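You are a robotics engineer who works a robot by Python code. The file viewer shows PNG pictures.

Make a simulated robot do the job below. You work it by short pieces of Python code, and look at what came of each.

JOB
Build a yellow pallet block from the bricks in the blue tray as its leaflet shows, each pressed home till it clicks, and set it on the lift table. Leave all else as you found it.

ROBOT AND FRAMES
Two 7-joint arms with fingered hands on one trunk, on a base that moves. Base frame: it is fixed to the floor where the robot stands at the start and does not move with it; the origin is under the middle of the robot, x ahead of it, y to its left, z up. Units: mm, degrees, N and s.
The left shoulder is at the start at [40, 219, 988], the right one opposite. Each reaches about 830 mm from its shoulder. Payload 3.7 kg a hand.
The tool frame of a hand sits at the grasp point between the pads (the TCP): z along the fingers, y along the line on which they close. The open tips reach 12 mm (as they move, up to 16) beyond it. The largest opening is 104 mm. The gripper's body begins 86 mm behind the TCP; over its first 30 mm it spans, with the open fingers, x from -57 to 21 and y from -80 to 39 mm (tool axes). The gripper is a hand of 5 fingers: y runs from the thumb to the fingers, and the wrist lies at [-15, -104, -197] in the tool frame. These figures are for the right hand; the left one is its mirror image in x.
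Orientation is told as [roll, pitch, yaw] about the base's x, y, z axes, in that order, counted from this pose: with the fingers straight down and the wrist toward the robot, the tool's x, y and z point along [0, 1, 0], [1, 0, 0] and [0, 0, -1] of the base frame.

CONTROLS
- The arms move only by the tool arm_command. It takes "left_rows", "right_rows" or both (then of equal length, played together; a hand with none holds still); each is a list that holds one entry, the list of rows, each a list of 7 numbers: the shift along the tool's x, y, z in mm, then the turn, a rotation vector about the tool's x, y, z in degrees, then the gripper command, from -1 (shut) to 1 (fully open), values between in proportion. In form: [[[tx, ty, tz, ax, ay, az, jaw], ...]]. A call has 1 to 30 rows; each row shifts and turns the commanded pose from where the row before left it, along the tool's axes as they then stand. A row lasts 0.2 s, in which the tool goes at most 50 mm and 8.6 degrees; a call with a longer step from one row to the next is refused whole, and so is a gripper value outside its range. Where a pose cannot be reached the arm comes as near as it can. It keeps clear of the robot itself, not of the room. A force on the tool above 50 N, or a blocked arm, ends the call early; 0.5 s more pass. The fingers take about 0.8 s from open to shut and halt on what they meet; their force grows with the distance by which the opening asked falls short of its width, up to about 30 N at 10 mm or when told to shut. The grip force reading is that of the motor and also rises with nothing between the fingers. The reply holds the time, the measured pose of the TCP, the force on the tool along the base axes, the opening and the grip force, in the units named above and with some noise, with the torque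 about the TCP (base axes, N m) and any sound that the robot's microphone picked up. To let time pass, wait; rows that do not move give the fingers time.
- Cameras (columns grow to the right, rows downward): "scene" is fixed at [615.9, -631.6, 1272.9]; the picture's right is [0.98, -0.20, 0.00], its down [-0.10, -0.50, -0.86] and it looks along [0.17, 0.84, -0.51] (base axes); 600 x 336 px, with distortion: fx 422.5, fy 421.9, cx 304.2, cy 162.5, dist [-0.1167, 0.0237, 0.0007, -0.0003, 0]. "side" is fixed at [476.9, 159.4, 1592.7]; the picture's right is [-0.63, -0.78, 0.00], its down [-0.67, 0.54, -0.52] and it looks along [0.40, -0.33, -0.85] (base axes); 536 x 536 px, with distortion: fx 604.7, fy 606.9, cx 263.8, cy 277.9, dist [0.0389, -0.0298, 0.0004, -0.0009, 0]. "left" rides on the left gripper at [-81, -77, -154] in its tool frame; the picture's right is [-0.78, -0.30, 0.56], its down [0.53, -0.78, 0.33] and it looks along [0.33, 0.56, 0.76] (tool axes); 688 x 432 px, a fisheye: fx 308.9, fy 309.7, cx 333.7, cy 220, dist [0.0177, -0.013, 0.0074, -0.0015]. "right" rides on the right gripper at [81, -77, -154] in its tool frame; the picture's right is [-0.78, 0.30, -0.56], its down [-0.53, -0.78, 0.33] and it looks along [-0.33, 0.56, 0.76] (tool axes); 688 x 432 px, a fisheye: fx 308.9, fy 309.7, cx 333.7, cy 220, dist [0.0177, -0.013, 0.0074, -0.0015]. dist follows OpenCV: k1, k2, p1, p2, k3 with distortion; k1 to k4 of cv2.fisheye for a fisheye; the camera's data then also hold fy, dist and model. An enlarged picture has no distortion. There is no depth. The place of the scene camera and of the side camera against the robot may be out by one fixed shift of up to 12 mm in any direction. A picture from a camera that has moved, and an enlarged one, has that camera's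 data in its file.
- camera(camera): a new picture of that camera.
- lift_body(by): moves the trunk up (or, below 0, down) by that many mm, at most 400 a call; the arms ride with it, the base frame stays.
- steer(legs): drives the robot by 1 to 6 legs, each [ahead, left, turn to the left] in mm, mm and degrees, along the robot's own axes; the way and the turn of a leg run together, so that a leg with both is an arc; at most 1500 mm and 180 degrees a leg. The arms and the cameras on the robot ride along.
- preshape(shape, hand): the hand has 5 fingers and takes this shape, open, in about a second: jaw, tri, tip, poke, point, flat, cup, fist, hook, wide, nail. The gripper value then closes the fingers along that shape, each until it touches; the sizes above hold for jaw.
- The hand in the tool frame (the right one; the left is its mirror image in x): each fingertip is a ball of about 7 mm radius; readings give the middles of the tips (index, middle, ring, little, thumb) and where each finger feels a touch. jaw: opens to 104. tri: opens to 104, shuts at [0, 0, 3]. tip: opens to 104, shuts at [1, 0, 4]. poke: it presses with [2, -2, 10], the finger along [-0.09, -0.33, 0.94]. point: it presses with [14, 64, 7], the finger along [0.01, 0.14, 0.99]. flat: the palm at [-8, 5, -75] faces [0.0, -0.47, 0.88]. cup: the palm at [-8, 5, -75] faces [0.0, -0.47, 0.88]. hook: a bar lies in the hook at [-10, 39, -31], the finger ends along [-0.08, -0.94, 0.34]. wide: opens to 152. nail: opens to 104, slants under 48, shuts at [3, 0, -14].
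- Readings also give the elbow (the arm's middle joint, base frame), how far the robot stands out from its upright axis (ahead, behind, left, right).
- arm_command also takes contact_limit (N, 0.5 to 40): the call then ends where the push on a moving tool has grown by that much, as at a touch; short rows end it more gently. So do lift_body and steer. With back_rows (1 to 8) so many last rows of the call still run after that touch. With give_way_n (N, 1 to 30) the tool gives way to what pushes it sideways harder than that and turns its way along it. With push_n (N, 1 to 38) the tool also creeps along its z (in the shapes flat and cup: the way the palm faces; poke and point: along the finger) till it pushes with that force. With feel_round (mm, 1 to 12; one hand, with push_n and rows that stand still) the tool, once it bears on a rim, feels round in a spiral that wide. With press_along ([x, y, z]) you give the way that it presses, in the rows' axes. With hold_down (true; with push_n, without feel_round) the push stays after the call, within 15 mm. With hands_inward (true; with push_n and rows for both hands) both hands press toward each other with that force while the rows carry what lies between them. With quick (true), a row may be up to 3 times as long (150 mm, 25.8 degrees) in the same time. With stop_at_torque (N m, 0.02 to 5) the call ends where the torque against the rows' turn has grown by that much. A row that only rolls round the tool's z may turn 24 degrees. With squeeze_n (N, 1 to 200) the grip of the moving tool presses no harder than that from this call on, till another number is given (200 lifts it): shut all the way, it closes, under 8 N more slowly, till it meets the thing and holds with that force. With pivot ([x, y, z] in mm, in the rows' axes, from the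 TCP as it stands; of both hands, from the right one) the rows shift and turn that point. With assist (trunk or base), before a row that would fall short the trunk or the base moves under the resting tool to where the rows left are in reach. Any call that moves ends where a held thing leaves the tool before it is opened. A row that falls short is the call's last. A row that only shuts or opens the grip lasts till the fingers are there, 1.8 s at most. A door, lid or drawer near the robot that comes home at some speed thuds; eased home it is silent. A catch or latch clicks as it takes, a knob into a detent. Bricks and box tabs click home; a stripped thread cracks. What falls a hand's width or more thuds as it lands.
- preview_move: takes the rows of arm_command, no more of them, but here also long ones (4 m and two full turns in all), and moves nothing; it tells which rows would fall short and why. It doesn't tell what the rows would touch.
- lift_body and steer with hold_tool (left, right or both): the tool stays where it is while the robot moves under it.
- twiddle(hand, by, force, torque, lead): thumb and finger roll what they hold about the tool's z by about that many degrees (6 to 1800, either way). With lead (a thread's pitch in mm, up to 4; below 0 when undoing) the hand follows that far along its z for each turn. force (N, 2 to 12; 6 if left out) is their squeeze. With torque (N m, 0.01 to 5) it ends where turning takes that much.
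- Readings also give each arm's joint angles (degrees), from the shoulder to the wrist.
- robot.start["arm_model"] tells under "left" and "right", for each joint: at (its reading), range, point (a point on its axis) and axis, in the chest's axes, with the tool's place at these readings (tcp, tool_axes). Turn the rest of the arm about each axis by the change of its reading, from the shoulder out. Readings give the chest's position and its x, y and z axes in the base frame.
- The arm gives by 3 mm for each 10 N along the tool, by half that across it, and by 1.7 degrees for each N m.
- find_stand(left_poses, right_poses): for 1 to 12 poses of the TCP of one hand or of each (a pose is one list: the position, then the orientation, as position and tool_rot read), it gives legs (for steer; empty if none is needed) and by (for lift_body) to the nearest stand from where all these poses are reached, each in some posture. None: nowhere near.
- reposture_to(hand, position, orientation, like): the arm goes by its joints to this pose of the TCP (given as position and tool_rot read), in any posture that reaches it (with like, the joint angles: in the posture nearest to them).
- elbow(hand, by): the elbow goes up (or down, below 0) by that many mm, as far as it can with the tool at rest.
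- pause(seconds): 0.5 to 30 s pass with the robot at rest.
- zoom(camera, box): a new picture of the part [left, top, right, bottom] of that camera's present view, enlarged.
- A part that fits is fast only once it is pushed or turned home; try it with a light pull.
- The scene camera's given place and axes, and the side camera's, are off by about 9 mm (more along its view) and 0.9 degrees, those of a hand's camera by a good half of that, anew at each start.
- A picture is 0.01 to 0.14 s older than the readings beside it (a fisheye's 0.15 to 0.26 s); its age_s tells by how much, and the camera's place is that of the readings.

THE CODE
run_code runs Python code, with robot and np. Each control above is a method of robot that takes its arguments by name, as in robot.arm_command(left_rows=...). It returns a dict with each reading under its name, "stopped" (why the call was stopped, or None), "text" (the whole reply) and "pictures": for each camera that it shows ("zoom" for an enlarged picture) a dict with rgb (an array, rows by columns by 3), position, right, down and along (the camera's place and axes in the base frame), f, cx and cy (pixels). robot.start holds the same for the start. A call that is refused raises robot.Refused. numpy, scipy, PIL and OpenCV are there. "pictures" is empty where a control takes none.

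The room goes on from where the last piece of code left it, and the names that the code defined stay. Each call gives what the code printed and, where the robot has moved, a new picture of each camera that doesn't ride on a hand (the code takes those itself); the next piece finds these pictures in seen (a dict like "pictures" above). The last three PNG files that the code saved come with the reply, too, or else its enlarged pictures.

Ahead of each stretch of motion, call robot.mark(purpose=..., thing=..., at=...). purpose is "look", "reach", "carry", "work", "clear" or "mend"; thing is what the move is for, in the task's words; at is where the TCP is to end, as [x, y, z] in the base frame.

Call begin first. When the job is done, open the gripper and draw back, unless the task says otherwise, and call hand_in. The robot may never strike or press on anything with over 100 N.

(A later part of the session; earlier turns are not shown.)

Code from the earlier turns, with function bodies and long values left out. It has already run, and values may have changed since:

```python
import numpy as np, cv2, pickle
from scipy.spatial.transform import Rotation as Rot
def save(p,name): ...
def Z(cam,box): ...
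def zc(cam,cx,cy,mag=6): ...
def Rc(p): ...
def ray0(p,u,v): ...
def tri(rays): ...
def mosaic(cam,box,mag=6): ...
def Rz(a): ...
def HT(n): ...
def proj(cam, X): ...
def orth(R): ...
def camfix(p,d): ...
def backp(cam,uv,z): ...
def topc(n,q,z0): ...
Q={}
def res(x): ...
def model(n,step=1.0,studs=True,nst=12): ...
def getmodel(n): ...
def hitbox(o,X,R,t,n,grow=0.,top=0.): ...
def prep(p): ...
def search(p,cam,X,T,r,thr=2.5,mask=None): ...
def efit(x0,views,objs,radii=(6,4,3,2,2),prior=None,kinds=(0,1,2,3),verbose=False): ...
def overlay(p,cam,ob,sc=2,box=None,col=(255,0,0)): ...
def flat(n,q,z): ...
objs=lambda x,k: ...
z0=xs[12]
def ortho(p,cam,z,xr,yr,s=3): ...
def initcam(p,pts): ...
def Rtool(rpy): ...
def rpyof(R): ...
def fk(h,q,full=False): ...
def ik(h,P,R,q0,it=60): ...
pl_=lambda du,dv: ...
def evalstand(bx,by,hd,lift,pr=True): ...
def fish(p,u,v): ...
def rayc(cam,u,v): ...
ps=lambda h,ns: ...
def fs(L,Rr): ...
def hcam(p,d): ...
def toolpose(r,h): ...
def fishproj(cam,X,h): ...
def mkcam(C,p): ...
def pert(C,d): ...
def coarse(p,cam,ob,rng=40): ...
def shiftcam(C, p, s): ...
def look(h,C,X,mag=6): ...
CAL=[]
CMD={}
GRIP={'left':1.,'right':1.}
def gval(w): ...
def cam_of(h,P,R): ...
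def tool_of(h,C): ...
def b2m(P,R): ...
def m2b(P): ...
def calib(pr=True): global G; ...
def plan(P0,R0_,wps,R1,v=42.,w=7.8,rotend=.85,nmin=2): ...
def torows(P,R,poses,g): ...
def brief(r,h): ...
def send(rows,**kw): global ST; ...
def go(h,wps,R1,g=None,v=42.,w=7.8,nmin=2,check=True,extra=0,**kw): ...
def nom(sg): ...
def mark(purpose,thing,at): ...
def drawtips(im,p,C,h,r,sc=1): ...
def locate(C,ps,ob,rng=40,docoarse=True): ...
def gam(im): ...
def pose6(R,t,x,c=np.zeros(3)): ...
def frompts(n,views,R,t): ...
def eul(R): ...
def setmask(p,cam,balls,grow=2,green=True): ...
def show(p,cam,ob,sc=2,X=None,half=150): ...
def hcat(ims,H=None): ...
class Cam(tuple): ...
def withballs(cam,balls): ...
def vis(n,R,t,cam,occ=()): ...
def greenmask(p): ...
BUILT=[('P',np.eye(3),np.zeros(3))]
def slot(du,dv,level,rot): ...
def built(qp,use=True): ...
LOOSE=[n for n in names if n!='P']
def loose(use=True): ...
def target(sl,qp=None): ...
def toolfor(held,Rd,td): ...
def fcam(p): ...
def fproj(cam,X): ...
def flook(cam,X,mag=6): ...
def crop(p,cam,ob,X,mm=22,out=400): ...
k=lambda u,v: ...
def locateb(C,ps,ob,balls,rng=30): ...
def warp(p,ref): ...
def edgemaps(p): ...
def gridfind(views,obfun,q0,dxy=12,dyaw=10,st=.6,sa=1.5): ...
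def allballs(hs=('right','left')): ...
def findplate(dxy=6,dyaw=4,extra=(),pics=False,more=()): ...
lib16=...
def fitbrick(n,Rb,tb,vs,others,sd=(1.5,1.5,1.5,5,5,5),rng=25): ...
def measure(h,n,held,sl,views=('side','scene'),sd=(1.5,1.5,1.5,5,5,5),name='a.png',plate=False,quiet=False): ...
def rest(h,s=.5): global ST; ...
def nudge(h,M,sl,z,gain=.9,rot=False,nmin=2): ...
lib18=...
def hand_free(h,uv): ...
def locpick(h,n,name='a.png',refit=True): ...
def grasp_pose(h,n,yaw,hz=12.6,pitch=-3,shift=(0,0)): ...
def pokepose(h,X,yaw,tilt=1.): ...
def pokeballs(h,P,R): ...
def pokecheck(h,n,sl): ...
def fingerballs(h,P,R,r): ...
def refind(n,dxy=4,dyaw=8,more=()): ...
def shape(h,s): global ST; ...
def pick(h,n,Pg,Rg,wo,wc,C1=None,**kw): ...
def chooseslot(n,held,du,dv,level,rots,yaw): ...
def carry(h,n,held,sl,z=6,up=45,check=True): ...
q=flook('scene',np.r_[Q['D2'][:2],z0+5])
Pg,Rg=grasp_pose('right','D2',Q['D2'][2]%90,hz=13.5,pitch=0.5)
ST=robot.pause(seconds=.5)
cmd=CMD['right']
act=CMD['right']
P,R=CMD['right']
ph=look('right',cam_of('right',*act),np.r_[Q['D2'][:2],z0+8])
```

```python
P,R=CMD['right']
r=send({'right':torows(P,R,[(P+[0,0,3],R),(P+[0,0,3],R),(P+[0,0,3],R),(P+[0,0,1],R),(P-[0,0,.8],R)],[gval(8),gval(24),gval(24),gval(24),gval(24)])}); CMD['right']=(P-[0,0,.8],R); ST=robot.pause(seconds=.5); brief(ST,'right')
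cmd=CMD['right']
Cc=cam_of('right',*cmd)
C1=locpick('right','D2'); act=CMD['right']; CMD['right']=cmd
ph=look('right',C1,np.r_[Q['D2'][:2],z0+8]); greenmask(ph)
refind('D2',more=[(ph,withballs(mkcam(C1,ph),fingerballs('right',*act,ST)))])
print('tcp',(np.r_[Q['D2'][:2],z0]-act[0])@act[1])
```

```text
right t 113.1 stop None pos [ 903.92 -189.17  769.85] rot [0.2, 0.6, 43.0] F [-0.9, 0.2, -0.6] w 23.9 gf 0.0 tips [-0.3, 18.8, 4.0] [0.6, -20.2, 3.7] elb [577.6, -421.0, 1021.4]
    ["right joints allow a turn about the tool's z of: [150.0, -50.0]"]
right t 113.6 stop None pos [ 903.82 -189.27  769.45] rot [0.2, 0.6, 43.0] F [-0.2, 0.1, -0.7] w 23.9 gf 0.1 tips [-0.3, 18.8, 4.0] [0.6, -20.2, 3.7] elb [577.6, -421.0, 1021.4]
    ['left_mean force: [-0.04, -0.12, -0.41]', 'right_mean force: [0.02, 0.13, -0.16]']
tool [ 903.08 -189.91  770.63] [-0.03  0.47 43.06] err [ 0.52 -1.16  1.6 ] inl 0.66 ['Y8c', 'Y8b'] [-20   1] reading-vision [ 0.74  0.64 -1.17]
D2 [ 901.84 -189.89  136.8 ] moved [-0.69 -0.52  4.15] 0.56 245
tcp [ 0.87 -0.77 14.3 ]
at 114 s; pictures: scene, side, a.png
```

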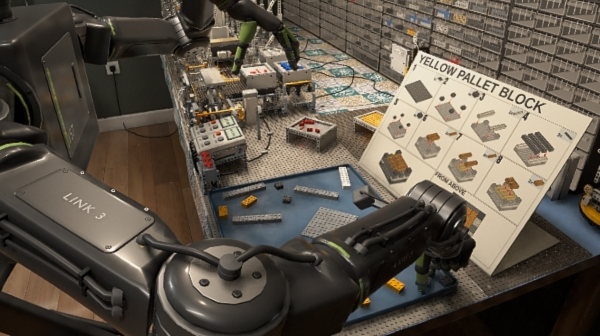

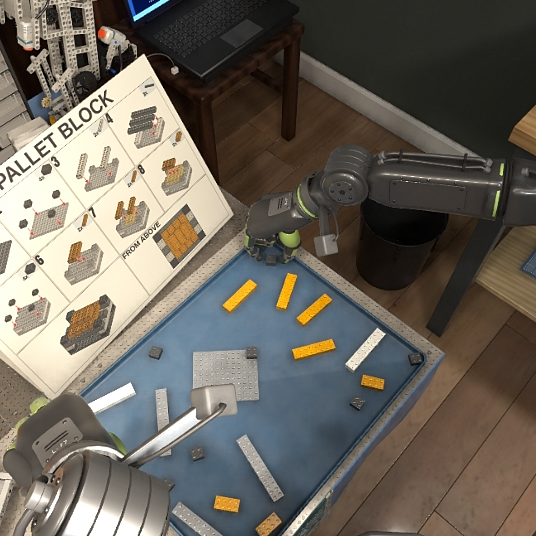

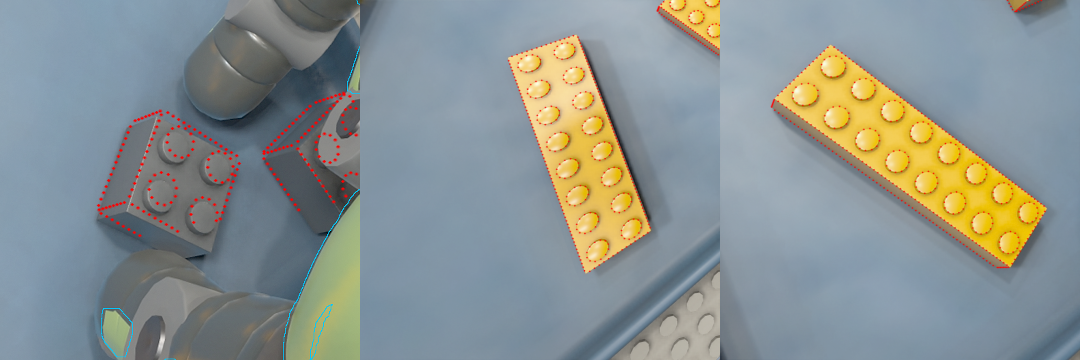

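```python
P,R=CMD['right']; Pn=P+R@[.8,-.7,1.4]; Rn=Rz(2.5)@R
r=send({'right':torows(P,R,[(Pn,Rn)]*4,gval(24))}); CMD['right']=(Pn,Rn)
r=send({'right':torows(Pn,Rn,[(Pn,Rn)]*2,-1)},squeeze_n=2)
ST=robot.pause(seconds=.5); brief(ST,'right')
ph=look('right',cam_of('right',*act),np.r_[Q['D2'][:2],z0+8]); save(gam(ph['rgb'])[144:544,144:544],'a.png')
```

```text
right t 114.4 stop None pos [ 904.12 -188.47  769.75] rot [0.3, 0.5, 45.4] F [2.9, -3.7, 4.4] w 24.6 gf 0.2 tips [-0.3, 18.8, 4.0] [0.6, -20.2, 3.7] elb [578.3, -421.0, 1023.6]
    ['left_mean force: [0.3, -0.21, 0.06]', 'right_mean force: [1.56, -0.66, 1.68]', "right joints allow a turn about the tool's z of: [150.0, -50.0]"]
right t 115.9 stop None pos [ 902.32 -187.97  769.65] rot [0.2, 0.7, 45.4] F [-0.8, -0.5, 5.5] w 0.0 gf 1.8 tips [1.6, 4.8, 3.6] [-1.1, -13.7, 3.8] elb [578.3, -421.0, 1023.6]
    ['left_mean force: [0.17, -0.08, 0.13]', 'right_mean force: [1.72, -1.2, 3.48]', "right joints allow a turn about the tool's z of: [150.0, -50.0]"]
right t 116.4 stop None pos [ 903.52 -188.27  769.85] rot [0.2, 0.7, 45.4] F [0.4, 0.4, 2.0] w 0.0 gf 2.1 tips [1.6, 4.8, 3.6] [-1.1, -13.7, 3.8] elb [578.3, -421.0, 1023.6]
    ['left_mean force: [-0.1, -0.03, -0.29]', 'right_mean force: [-0.05, 0.11, 3.67]', 'right_touch: [[0.3, 4.6, 4.1], -, -, -, [-0.1, -11.3, 4.4]]']
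at 116 s; pictures: scene, side, a.png
```

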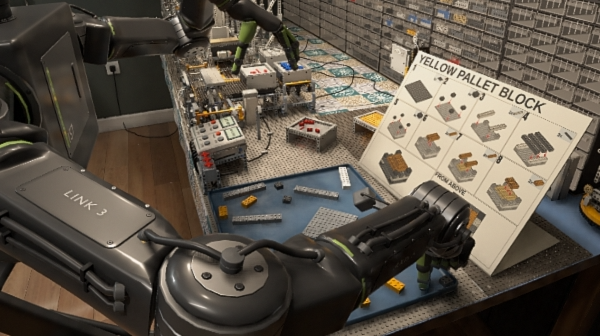

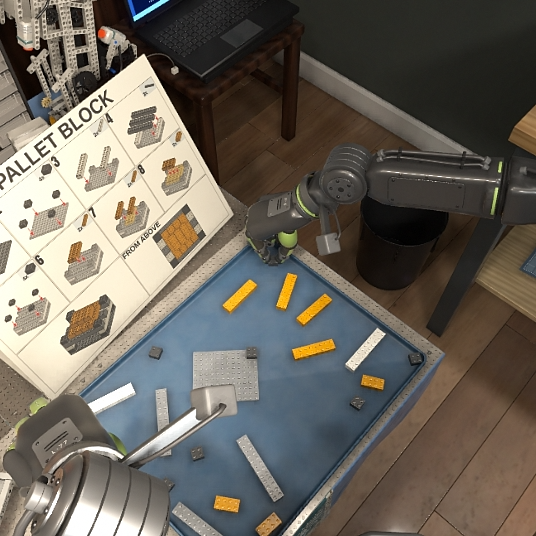

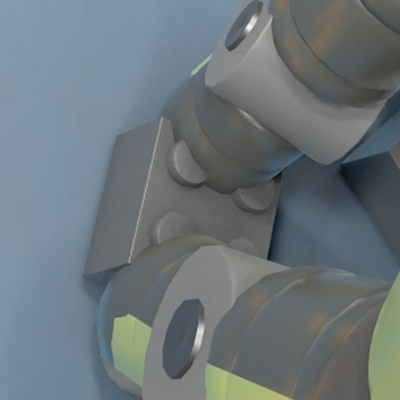

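```python
LOOSE.remove('D2')
P,R=CMD['right']; CMD['right']=(P+[0,0,1.5],R)
held=(R.T@Rz(Q['D2'][2]),np.array([0,0,13.3]))
sl=chooseslot('D2',held,40,-32,0,(0,90,180,270),54)
mark('carry','dark grey 2x2 brick',toolfor(held,*target(sl))[0])
r=carry('right','D2',held,sl,z=8); brief(ST,'right')
M=measure('right','D2',held,sl,plate=(2,2),sd=(3,3,1.5,8,8,10))
```

```text
right t 119.0 stop None pos [836.15   4.88 780.61] rot [-0.1, 0.7, 52.9] F [-0.5, 0.1, -0.1] w 0.0 gf 3.3 tips [1.6, 4.8, 3.6] [-1.1, -13.7, 3.8] elb [620.6, -338.1, 1022.4]
    ['right_touch: [[1.1, 3.7, 3.9], -, -, -, [-1.7, -11.7, 4.2]]', "right joints allow a turn about the tool's z of: [150.0, -70.0]"]
right t 119.5 stop None pos [836.15   4.88 780.51] rot [-0.1, 0.7, 52.9] F [-1.6, -0.3, 0.5] w 0.0 gf 1.8 tips [1.6, 4.8, 3.6] [-1.1, -13.7, 3.8] elb [620.6, -338.1, 1022.4]
    ['left_mean force: [0.01, 0.5, 0.1]', 'right_mean force: [-0.02, 0.4, -0.4]', 'right_touch: [[1.1, 4.4, 3.7], -, -, -, [-0.9, -12.3, 3.8]]']
plate [787.4   -9.67  54.28] moved [-0.07  0.05 -0.  ] inl 0.76 1997
tool [836.25   4.89 780.76] [-0.06  0.45 53.  ] err [-0.62  0.72 -0.07] inl 0.56 [3 2]
brick off (u,v,z) [0.53 1.86 7.45] rot [-5.21 -0.96 10.23] inl 0.72 [(31, 67), (50, 70), (21, 24)] sd [0.11 0.14 0.21 1.2  0.74 0.71] slip [-0.79  0.42 -0.51  4.97 -1.73  9.81]
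   tips in brick [array([-0.2 , -5.53,  9.69]), array([ 0.84, 13.07, 11.31])]
at 120 s; pictures: scene, side, a.png
```

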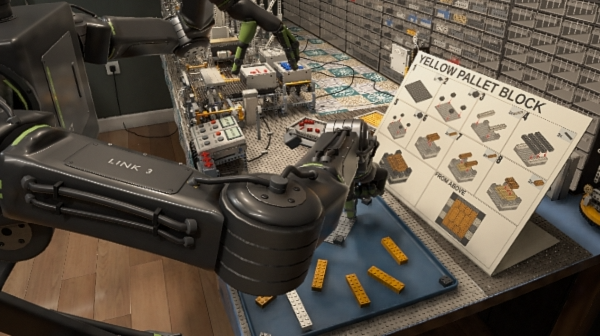

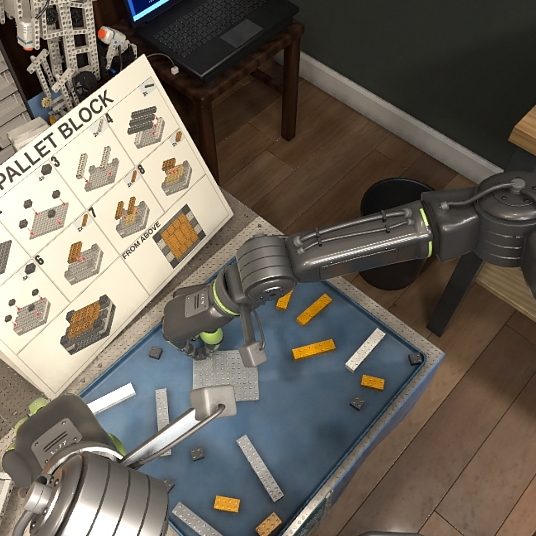

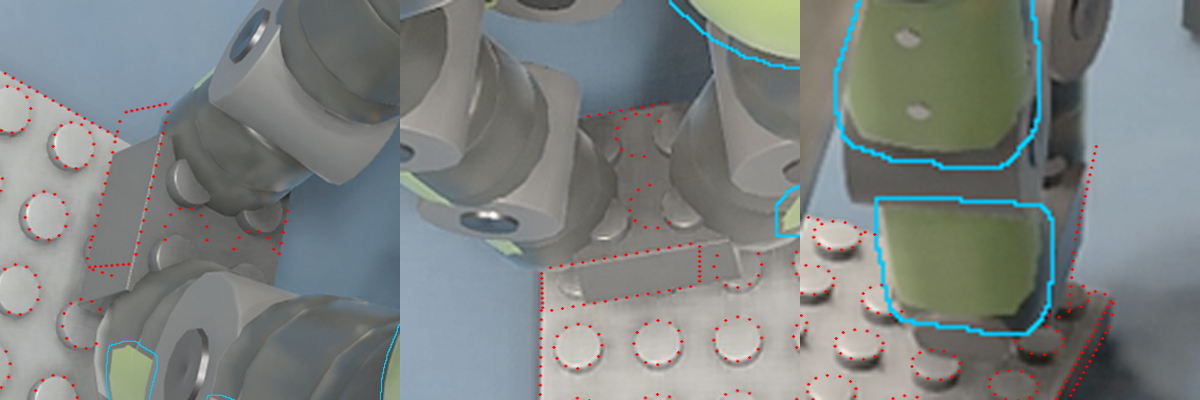

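```python
def held_from_tips(h,held,r=None,hc=9.3):
    r=r or ST; ti=np.array(r[h+'_fingertips'][0]); tt=np.array(r[h+'_fingertips'][4]); d=(ti-tt)/np.linalg.norm(ti-tt)
    Rm=held[0]; k=np.argmax(abs(Rm[1,:2])); ax=Rm[:,k]*np.sign(Rm[1,k]); d[2]*=.5; d/=np.linalg.norm(d); c=np.cross(ax,d)
    Rn=Rot.from_rotvec(c).as_matrix()@Rm
    return Rn,(ti+tt)/2+d*.5-Rn[:,2]*hc
CMD['right']=(M['P'],M['R'])
held=held_from_tips('right',held)
M=measure('right','D2',held,sl,sd=(1.5,1.5,1.5,5,5,5))
```

```text
tool [836.28   4.86 780.83] [-0.07  0.49 52.99] err [ 0.02 -0.03  0.07] inl 0.52 [-1  0]
brick off (u,v,z) [-4.54  1.78  8.51] rot [ 3.46 -1.22  5.76] inl 0.85 [(60, 66), (65, 71), (34, 37)] sd [0.08 0.05 0.13 0.51 0.41 0.31] slip [-0.75 -0.17  0.16 -2.23  2.71 -1.2 ]
   tips in brick [array([-0.28, -9.1 ,  9.72]), array([-0.68,  9.55,  8.57])]
at 120 s; pictures: a.png
```

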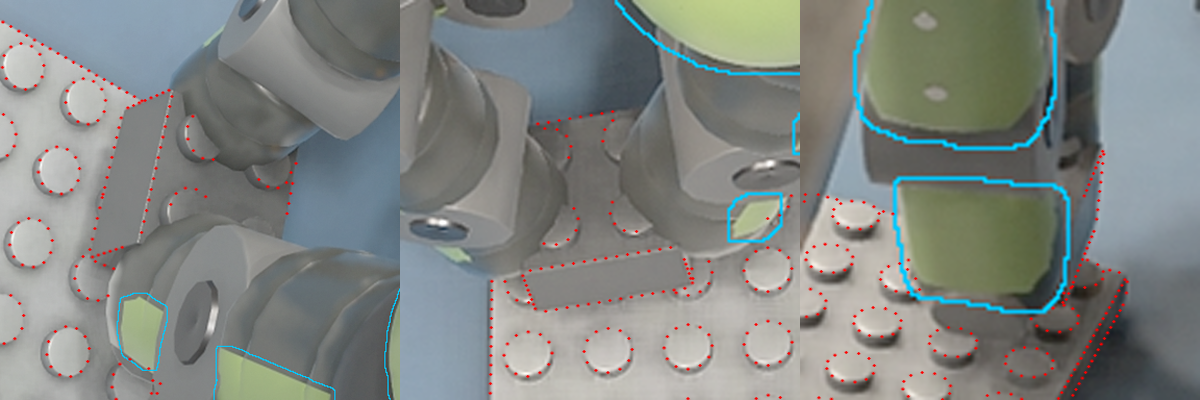

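```python
CMD['right']=(M['P'],M['R']); CAL.append(('right',*toolpose(ST,'right'),M['C'],1.))
Rd,td=target(sl); held0=(held[0],np.array([0,0,12.7]))
Pt=td+[0,0,12.7+5.5]; Rt=Rz(Q['P'][2]-2)@Rtool([0,-1,0])
r=go('right',[Pt],Rt,gval(8),v=3,nmin=3); rest('right'); brief(ST,'right')
held=held_from_tips('right',M['held'],hc=9.1)
M=measure('right','D2',held,sl)
```

```text
right t 120.6 stop None pos [836.76   3.28 777.01] rot [0.2, -0.6, 52.5] F [0.7, 0.0, 0.0] w 0.9 gf 0.0 tips [1.6, 4.8, 3.6] [0.8, -18.9, 4.1] elb [620.7, -340.7, 1020.0]
    ["right joints allow a turn about the tool's z of: [150.0, -80.0]"]
right t 121.3 stop None pos [836.46   2.78 776.71] rot [0.2, -0.6, 52.5] F [-0.5, -0.8, 0.8] w 0.9 gf 0.2 tips [1.6, 4.8, 3.6] [0.8, -18.9, 4.1] elb [620.7, -340.7, 1020.0]
    ['left_mean force: [0.01, -0.08, 0.24]', 'right_mean force: [-0.26, 0.03, -0.2]']
tool [837.34   3.43 777.55] [ 0.07 -0.67 52.43] err [ 0.61 -0.69 -0.18] inl 0.49 [-5 -5]
brick off (u,v,z) [-6.94  0.67  5.  ] rot [ 1.75 -0.55  2.66] inl 0.73 [(74, 80), (89, 90), (49, 52)] sd [0.07 0.04 0.09 0.41 0.37 0.28] slip [-0.14 -0.17 -0.01 -2.84  1.2   2.6 ]
   tips in brick [array([ -0.58, -11.31,   9.83]), array([ 0.49, 12.33,  8.32])]
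at 123 s; pictures: scene, side, a.png
```

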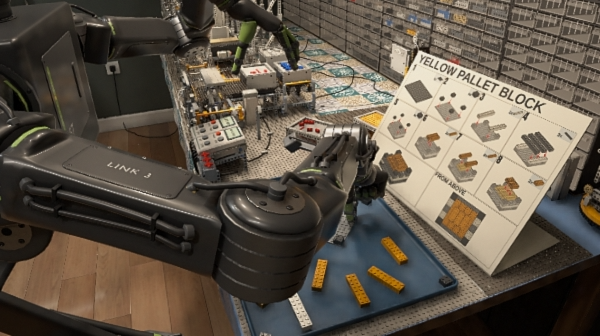

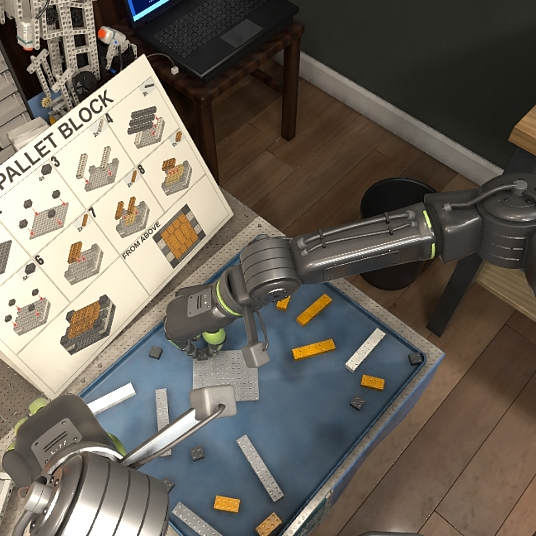

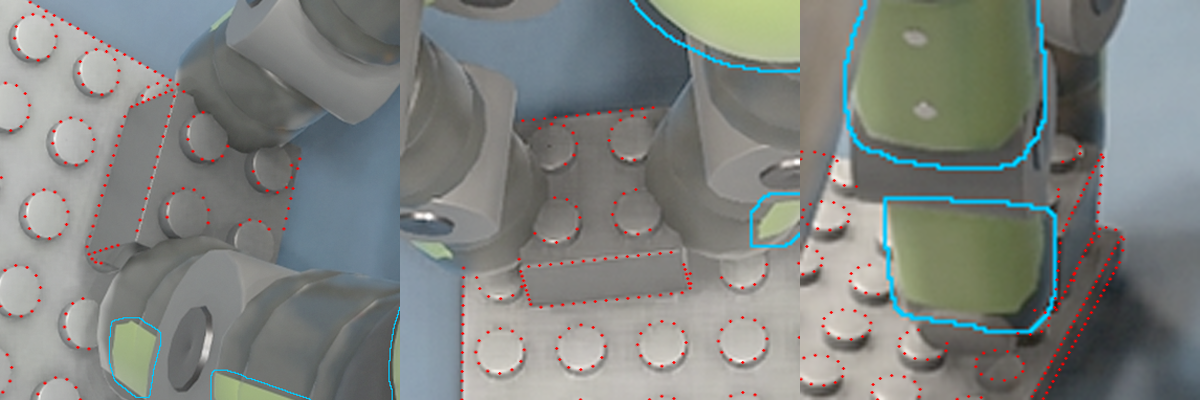

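```python
rest('right'); brief(ST,'right'); print(ST['right_fingertips'])
CMD['right']=(M['P'],M['R'])
M=measure('right','D2',M['held'],sl)
```

```text
right t 125.5 stop None pos [836.46   2.88 776.81] rot [0.2, -0.6, 52.5] F [-1.6, -0.3, -0.4] w 0.9 gf 0.1 tips [1.6, 4.8, 3.6] [0.8, -18.9, 4.1] elb [620.7, -340.7, 1020.0]
    ['left_mean force: [-0.32, -0.65, 0.05]', 'right_mean force: [0.1, -0.21, 0.2]']
[[1.6, 4.8, 3.6], [-9.5, -2.9, -51.3], [-25.1, -5.4, -59.1], [-36.2, -7.9, -65.2], [0.8, -18.9, 4.1]]
tool [837.32   3.41 777.64] [ 0.06 -0.75 52.42] err [-0.02 -0.03  0.09] inl 0.51 [-1  0]
brick off (u,v,z) [-6.98  0.7   5.05] rot [ 1.79 -0.65  2.67] inl 0.72 [(77, 80), (86, 90), (46, 52)] sd [0.07 0.04 0.09 0.4  0.35 0.28] slip [-0.02 -0.   -0.03 -0.03  0.16  0.01]
   tips in brick [array([ -0.58, -11.32,   9.89]), array([ 0.48, 12.33,  8.33])]
at 127 s; pictures: scene, side, a.png
```

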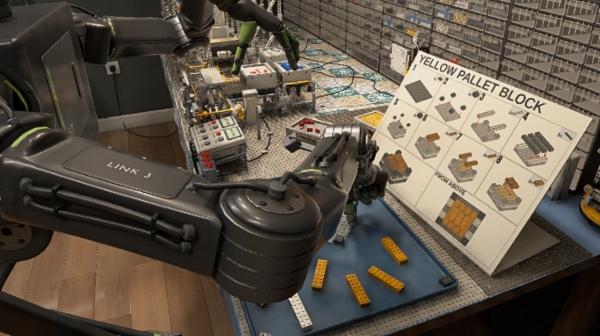

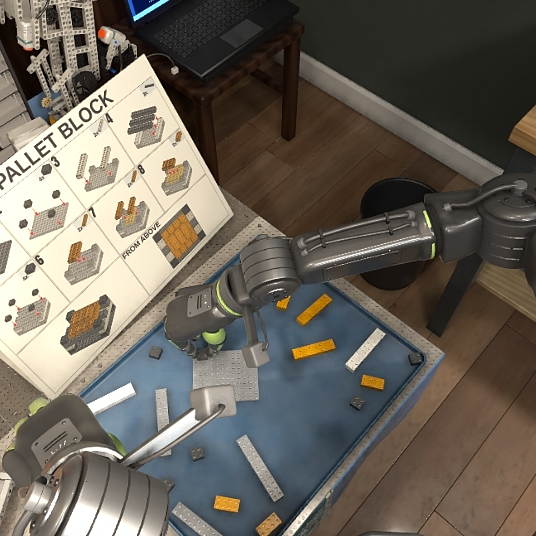

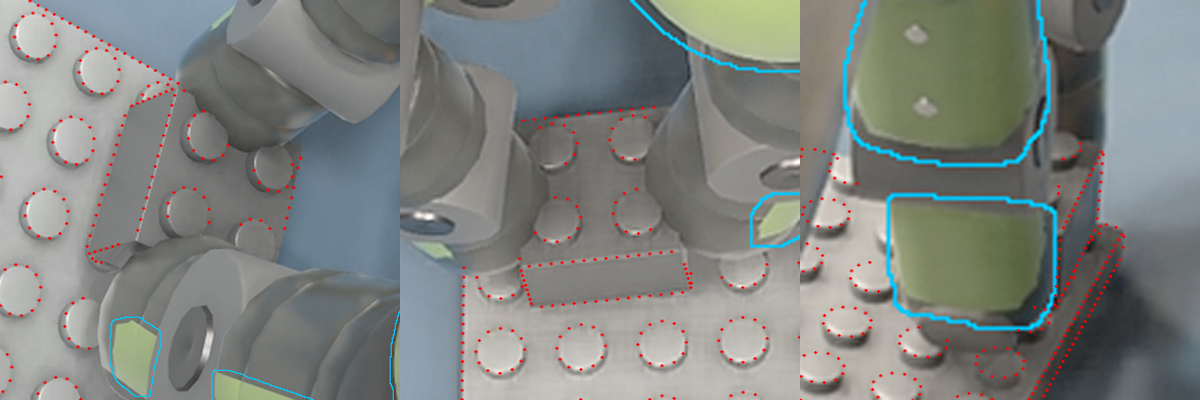

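```python
P,R=CMD['right']=(M['P'],M['R'])
r=send({'right':torows(P,R,[(P,R)]*3,gval(5))},squeeze_n=6); rest('right'); brief(ST,'right')
held=held_from_tips('right',M['held'],hc=9.1)
M=measure('right','D2',held,sl)
```

```text
right t 130.3 stop None pos [837.16   3.48 778.91] rot [0.2, -0.6, 52.5] F [-0.2, -1.3, 4.2] w 3.6 gf 0.0 tips [1.3, 9.8, 5.4] [-0.2, -10.3, 3.1] elb [619.6, -344.2, 1021.0]
    ['left_mean force: [0.04, 0.2, 0.07]', 'right_mean force: [-0.25, -0.4, 1.55]', "right joints allow a turn about the tool's z of: [150.0, -80.0]"]
right t 131.0 stop None pos [837.06   3.38 778.71] rot [0.2, -0.6, 52.5] F [-1.0, -1.0, 5.6] w 3.6 gf 0.1 tips [1.3, 9.8, 5.4] [-0.2, -10.3, 3.1] elb [622.4, -341.5, 1020.7]
    ['left_mean force: [0.12, -0.16, -0.22]', 'right_mean force: [-0.34, -0.55, 3.51]']
tool [837.34   3.33 778.95] [ 0.07 -0.77 52.42] err [ 0.02 -0.08  1.31] inl 0.52 [-4  1]
brick off (u,v,z) [-1.83  0.32  1.95] rot [0.5  0.3  4.03] inl 0.78 [(72, 72), (68, 72), (55, 59)] sd [0.07 0.04 0.11 0.38 0.37 0.25] slip [-1.51 -0.92 -4.1   1.18 -1.87  1.64]
   tips in brick [array([ -1.17, -11.29,  12.3 ]), array([-0.61,  8.91, 14.15])]
at 131 s; pictures: scene, side, a.png
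```

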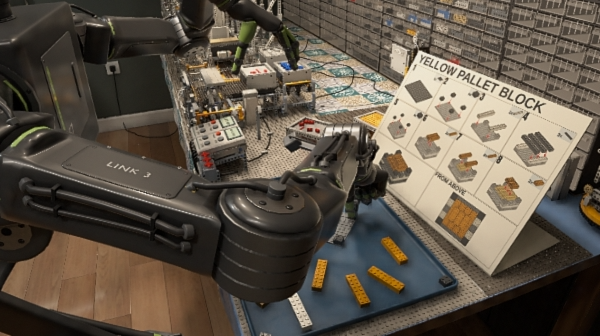

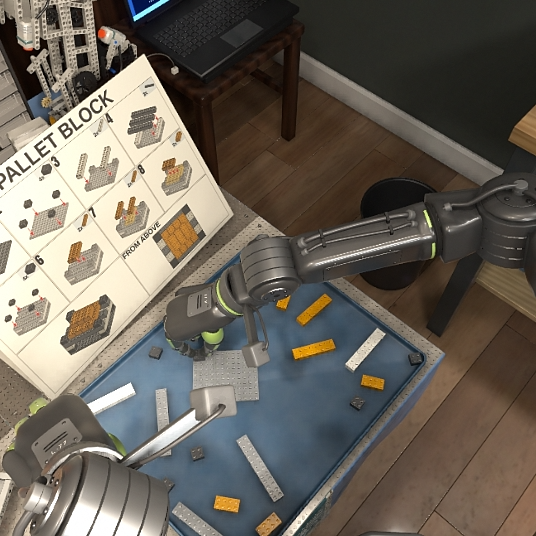

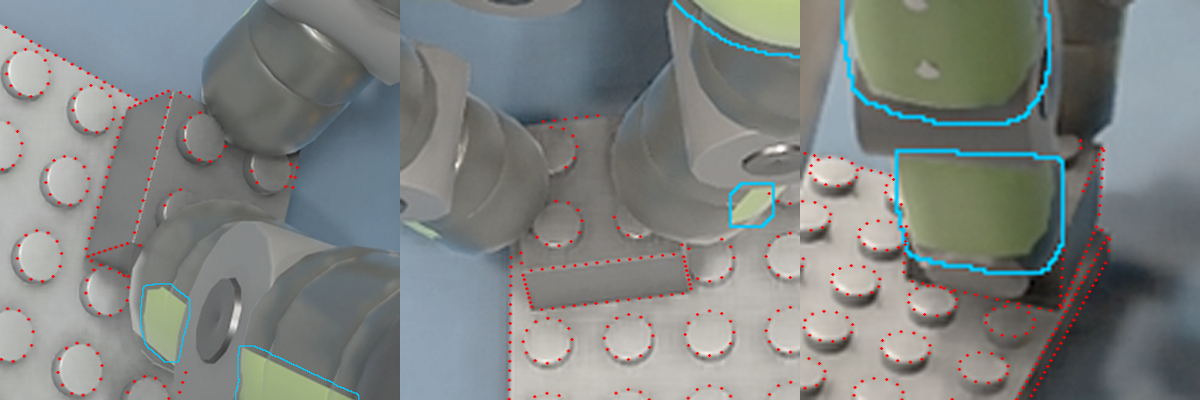

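```python
P,R=CMD['right']; Rp=Rz(Q['P'][2]); c=M['tb']
mark('work','dark grey 2x2 brick',P+Rp@[2,0,0])
poses=[(c+Rz(-4*s)@(P-c)+Rp@[2.0*s,-.35*s,0],Rz(-4*s)@R) for s in (.25,.5,.75,1)]
r=send({'right':torows(P,R,poses,GRIP['right'])}); cmd=poses[-1]; rest('right'); brief(ST,'right')
CMD['right']=(cmd[0]+[0,0,1.3],cmd[1])
M=measure('right','D2',M['held'],sl,plate=(2,2)); CMD['right']=cmd
```

```text
right t 132.3 stop None pos [839.26   3.78 778.21] rot [0.3, -0.8, 48.0] F [-0.6, -1.0, 3.5] w 3.6 gf 0.0 tips [1.3, 9.8, 5.4] [-0.2, -10.3, 3.1] elb [620.1, -339.1, 1020.0]
    ["right joints allow a turn about the tool's z of: [140.0, -80.0]"]
right t 132.8 stop None pos [839.16   3.88 778.21] rot [0.2, -0.7, 48.3] F [-0.5, 0.1, 1.0] w 3.6 gf 0.0 tips [1.3, 9.8, 5.4] [-0.2, -10.3, 3.1] elb [620.1, -339.1, 1020.0]
    ['left_mean force: [0.01, 0.24, -0.29]', 'right_mean force: [-0.36, -0.24, 2.83]']
plate [787.45  -9.65  54.29] moved [0.04 0.02 0.  ] inl 0.74 2002
tool [838.54   4.38 778.42] [ 0.12 -0.92 48.26] err [-0.27 -0.31 -0.52] inl 0.5 [ 2 -1]
brick off (u,v,z) [-0.21 -0.03  1.44] rot [-0.76 -0.23 -0.25] inl 0.84 [(68, 71), (68, 72), (61, 63)] sd [0.06 0.04 0.09 0.39 0.39 0.27] slip [ 0.07 -0.2   0.02  1.17 -0.24 -0.12]
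   tips in brick [array([ -0.91, -11.55,  12.07]), array([-0.37,  8.6 , 14.31])]
at 133 s; pictures: scene, side, a.png
```

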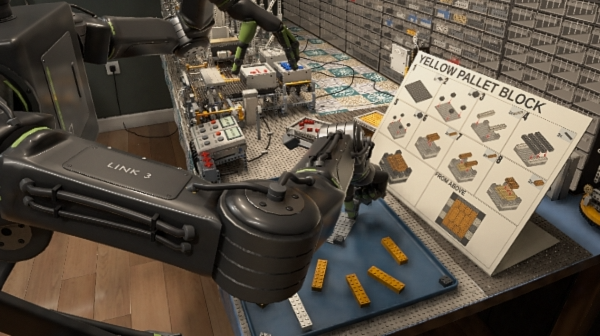

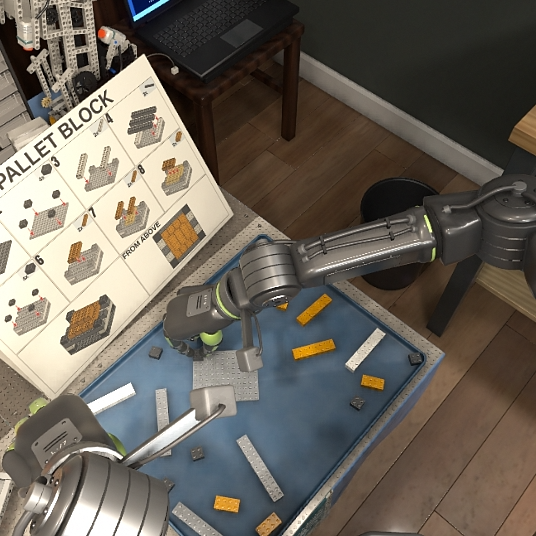

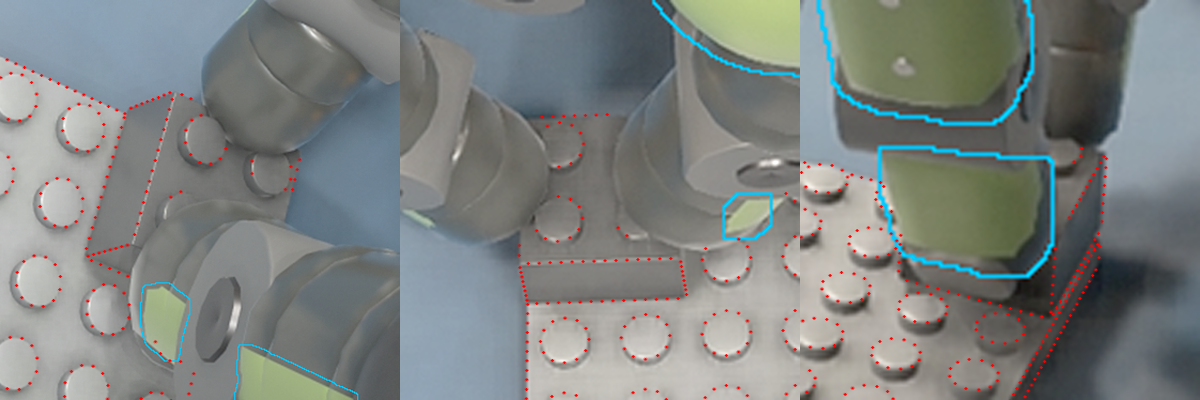

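```python
BUILT.append(('D2',sl[0],sl[1]+[0,0,1.45])); SL={'D3':BUILT[1][1:],'D2':sl}
P,R=CMD['right']
mark('clear','dark grey 2x2 brick',P+[0,0,14])
poses=[(P+[0,0,z],R) for z in (3,8,15)]
r=send({'right':torows(P,R,poses,GRIP['right'])}); CMD['right']=poses[-1]
Pg,Rg=grasp_pose('right','D6',Q['D6'][2]%90,hz=13.2,pitch=0.5); print(rpyof(Rg))
mark('reach','dark grey 2x2 brick',Pg)
wp=[CMD['right'][0]+[0,0,25],Pg+[0,0,50],Pg+[0,0,7]]
rows=go('right',wp,Rg,gval(24),check='only')
```

```text
right t 133.9 stop None pos [837.55   3.99 792.31] rot [0.1, -0.7, 48.3] F [1.1, 0.5, 0.6] w 3.3 gf 0.0 tips [1.3, 9.8, 5.4] [-0.2, -10.3, 3.1] elb [621.5, -342.4, 1025.2]
    ["right joints allow a turn about the tool's z of: [140.0, -80.0]"]
[ 0.    0.5  15.19]
every row is in reach
right fingertips at the last pose, as now bent (base frame): [[632.0, -133.0, 767.0], [622.0, -146.0, 820.0], [623.0, -162.0, 828.0], [625.0, -173.0, 835.0], [612.0, -139.0, 770.0]]
at 134 s; pictures: scene, side
```

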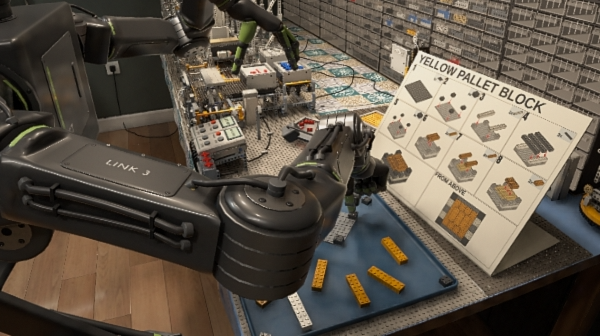

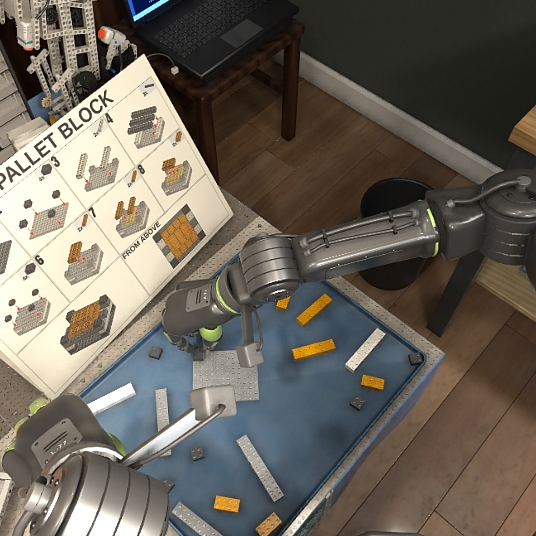

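```python
r=go('right',wp,Rg,gval(24)); rest('right')
C1=locpick('right','D6')
findplate(2,2);
```

```text
right t 136.5 stop None pos [ 635.37 -134.79  777.37] rot [-0.2, 0.5, 14.9] F [-0.5, 0.3, -1.1] w 22.8 gf 0.0 tips [0.8, 17.5, 3.5] [-0.3, -20.6, 2.9] elb [521.3, -469.4, 1002.8]
    ["right joints allow a turn about the tool's z of: [80.0, -260.0]"]
tool [ 636.22 -135.3   776.86] [-0.1   0.3  15.17] err [ 1.45 -1.72  0.33] inl 0.65 ['P', 'G2'] [-18  -8] reading-vision [-0.64  0.61  0.61]
plate [787.43  -9.66  54.28] moved [-0.01 -0.01 -0.01] inl 0.79 3050
at 137 s; pictures: scene, side, a.png
```

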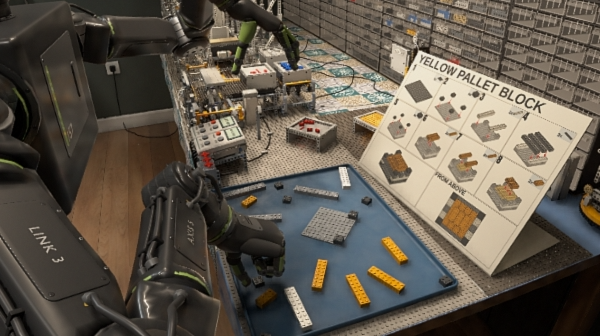

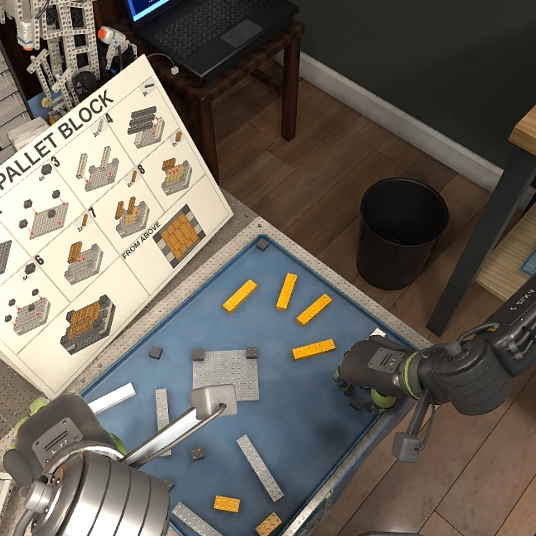

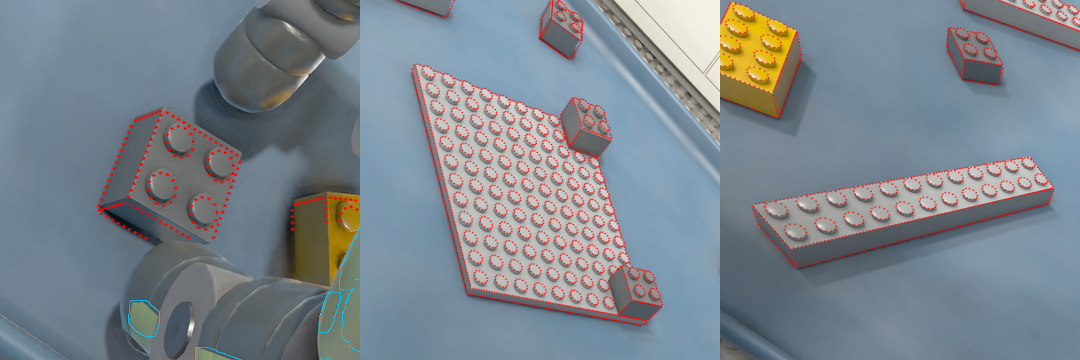

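```python
import inspect
src=lib18.replace("    for p in ps: greenmask(p)\n    s,sc","    for p in ps: greenmask(p); p['w']=.3\n    ps[0]['w']=1.5\n    s,sc")
exec(src)
C1=locpick('right','D6'); CAL.append(('right',*toolpose(ST,'right'),C1,1.))
P,R=CMD['right']; poses=plan(P,R,[Pg+[0,0,4],Pg],Rg,v=4,nmin=3)
r=send({'right':torows(P,R,poses+[poses[-1]]*2,gval(24))}); CMD['right']=cmd=poses[-1]
r=send({'right':torows(*cmd,[cmd]*3,gval(8))},squeeze_n=2.5)
rest('right'); brief(ST,'right')
C1=locpick('right','D6'); print((np.r_[Q['D6'][:2],z0]-CMD['right'][0])@CMD['right'][1]); CMD['right']=cmd
```

```text
tool [ 635.16 -135.39  777.26] [-0.19  0.24 14.98] err [-1.05 -0.09  0.4 ] inl 0.95 ['P', 'G2'] [ 2 -7] reading-vision [0.41 0.7  0.21]
right t 138.1 stop None pos [ 634.08 -133.4   768.87] rot [0.0, 0.7, 14.6] F [1.4, -2.6, 2.7] w 23.5 gf 0.2 tips [-0.8, 19.6, 4.2] [-0.3, -20.6, 2.9] elb [523.1, -467.1, 996.5]
    ['left_mean force: [0.1, 0.28, -0.16]', 'right_mean force: [1.12, -3.08, 4.38]', "right joints allow a turn about the tool's z of: [80.0, -260.0]"]
right t 139.6 stop None pos [ 634.88 -133.49  769.77] rot [0.0, 0.8, 14.8] F [1.5, -2.9, 2.4] w 8.8 gf 2.5 tips [1.2, 10.8, 4.5] [0.1, -11.6, 3.9] elb [519.8, -468.5, 995.4]
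    ['left_mean force: [-0.19, -0.01, -0.01]', 'right_mean force: [1.32, -3.93, 5.05]', 'right_touch: [[0.9, 8.3, 3.9], -, -, -, [-0.2, -8.3, 3.1]]', "right joints allow a turn about the tool's z of: [80.0, -260.0]"]
right t 140.1 stop None pos [ 635.08 -133.59  769.87] rot [0.0, 0.8, 14.8] F [0.6, -4.5, 6.9] w 8.8 gf 2.3 tips [1.2, 10.8, 4.5] [0.1, -11.6, 3.9] elb [519.8, -468.5, 995.4]
    ['left_mean force: [0.28, -0.02, -0.09]', 'right_mean force: [1.34, -4.18, 5.09]']
tool [ 635.74 -133.53  768.13] [-0.04  0.47 14.85] err [ 0.97  0.04 -1.39] inl 0.97 ['P', 'G2'] [ 6 -1] reading-vision [-0.66 -0.06  1.73]
[ 0.21 -0.88 11.81]
at 140 s; pictures: scene, side, a.png
```

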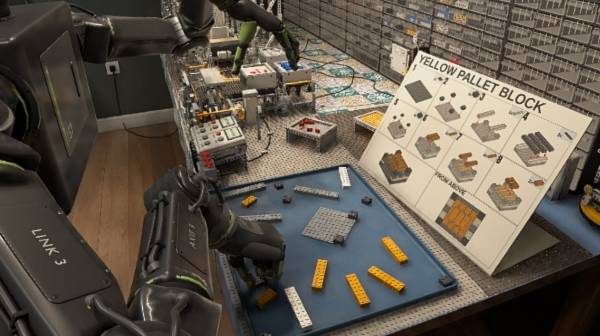

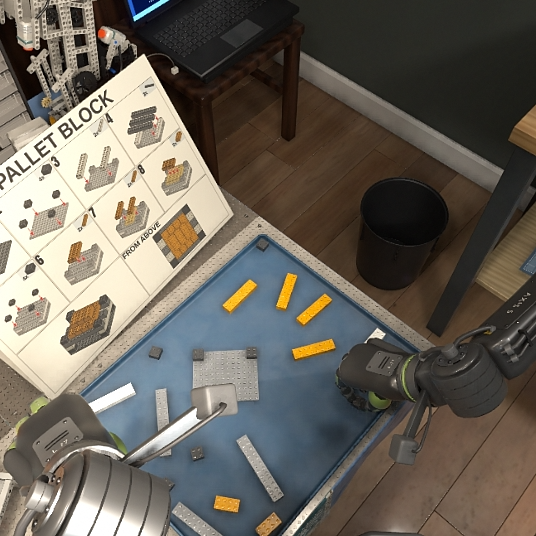

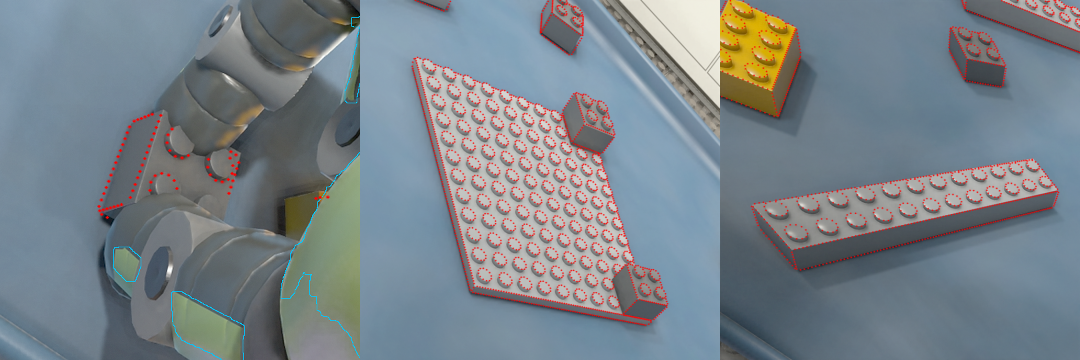

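```python
LOOSE.remove('D6')
P,R=CMD['right']
held=held_from_tips('right',(R.T@Rz(Q['D6'][2]),None),hc=8.6)
sl=chooseslot('D6',held,-40,32,0,(0,90,180,270),54)
mark('carry','dark grey 2x2 brick',toolfor(held,*target(sl))[0])
r=carry('right','D6',held,sl,z=7); brief(ST,'right')
M=measure('right','D6',held_from_tips('right',held,hc=8.6),sl)
```

```text
right t 142.5 stop None pos [737.08 -20.5  777.97] rot [0.6, -0.8, 51.6] F [0.4, 0.3, -0.4] w 8.7 gf 2.5 tips [1.2, 10.8, 4.5] [0.2, -11.7, 2.9] elb [595.2, -396.7, 1024.4]
    ['right_touch: [[1.4, 8.1, 3.9], -, -, -, [0.6, -8.6, 3.3]]', "right joints allow a turn about the tool's z of: [140.0, -190.0]"]
right t 143.0 stop None pos [736.98 -20.61 777.87] rot [0.6, -0.8, 51.6] F [0.2, 1.0, -0.5] w 8.7 gf 2.1 tips [1.2, 10.8, 4.5] [0.2, -11.7, 2.9] elb [595.2, -396.7, 1024.4]
    ['left_mean force: [0.1, 0.22, 0.05]', 'right_mean force: [0.09, -0.07, 0.04]', 'right_touch: [[1.6, 8.0, 4.0], -, -, -, [-0.2, -8.5, 2.6]]']
tool [737.19 -20.65 778.43] [ 0.45 -0.87 51.57] err [-1.35  3.34 -0.9 ] inl 0.75 [13 15]
brick off (u,v,z) [1.21 2.05 7.69] rot [ 2.26 -2.1  -0.85] inl 0.78 [(60, 66), (70, 83), (16, 69)] sd [0.09 0.04 0.14 0.42 0.37 0.29] slip [ 0.8  -1.07  1.09  0.1   2.02 -0.66]
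   tips in brick [array([  1.47, -11.14,   7.28]), array([ 1.23, 11.43,  7.65])]
at 143 s; pictures: scene, side, a.png
```

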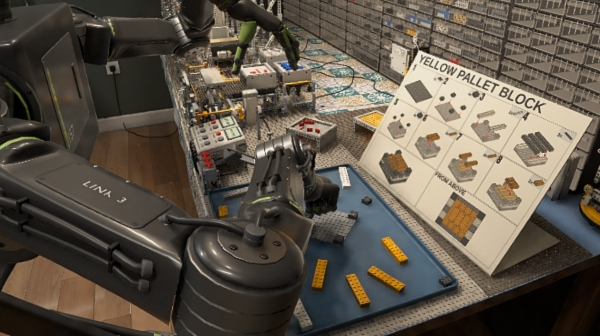

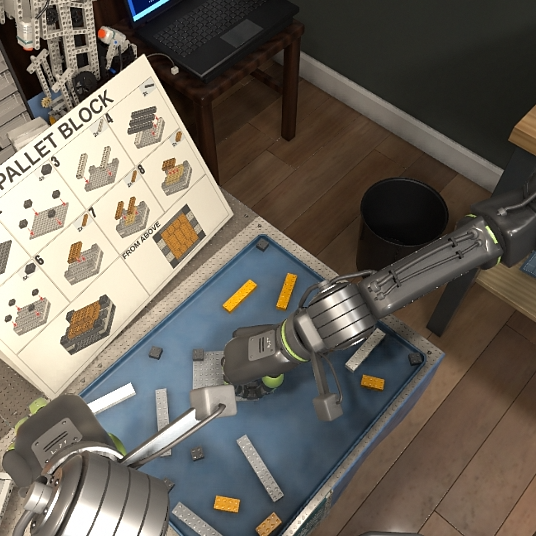

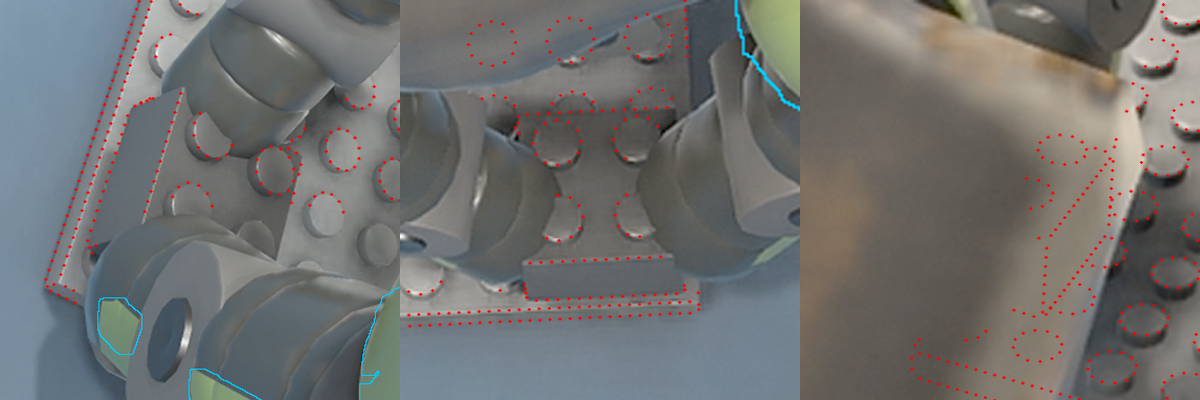

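```python
lib22=lib16.replace("""    Rb,tb,x,info=fitbrick(n,Rb,tb,vs,built(Q['P'],False),sd)
""","""    R_,t_,x,info=fitbrick(n,Rb,tb,vs,built(Q['P'],False),sd)
    good=[m[0] for m in info['n'] if m[0]<len(ph) or m[2]>.5*m[3]]
    if len(good)<len(vs):
        vs=[vs[i] for i in good]; R_,t_,x,info=fitbrick(n,Rb,tb,vs,built(Q['P'],False),sd)
    Rb,tb=R_,t_
""").replace("np.r_[Q['P'][:2],z0+BUILT[-1][2][2]],4)","np.r_[Q['P'][:2]*.5+Xb[:2]*.5,z0+BUILT[-1][2][2]],3.6)")
exec(lib22)
nudge('right',M,sl,4.3,gain=.9,rot=True,nmin=3)
M=measure('right','D6',M['held'],sl)
```

```text
right t 143.8 stop None pos [738.98 -25.11 773.17] rot [-1.6, -3.0, 52.4] F [-0.7, -0.1, 0.4] w 8.7 gf 2.8 tips [1.2, 10.8, 4.5] [0.2, -11.7, 2.9] elb [590.8, -402.9, 1016.7]
    ['right_touch: [[1.2, 7.6, 3.8], -, -, -, [-0.3, -8.4, 3.3]]', "right joints allow a turn about the tool's z of: [140.0, -190.0]"]
tool [738.43 -23.68 774.3 ] [-1.75 -3.07 52.52] err [ 0.98 -0.94 -0.73] inl 0.81 [-3 -6]
brick off (u,v,z) [-0.07 -0.9   3.66] rot [-0.37 -0.49  0.53] inl 0.74 [(62, 69), (73, 86), (51, 68)] sd [0.06 0.04 0.07 0.44 0.32 0.26] slip [-0.19  0.12  0.09  0.79  0.25  0.46]
   tips in brick [array([  1.18, -11.19,   7.08]), array([ 1.13, 11.38,  7.65])]
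at 144 s; pictures: scene, side, a.png
```

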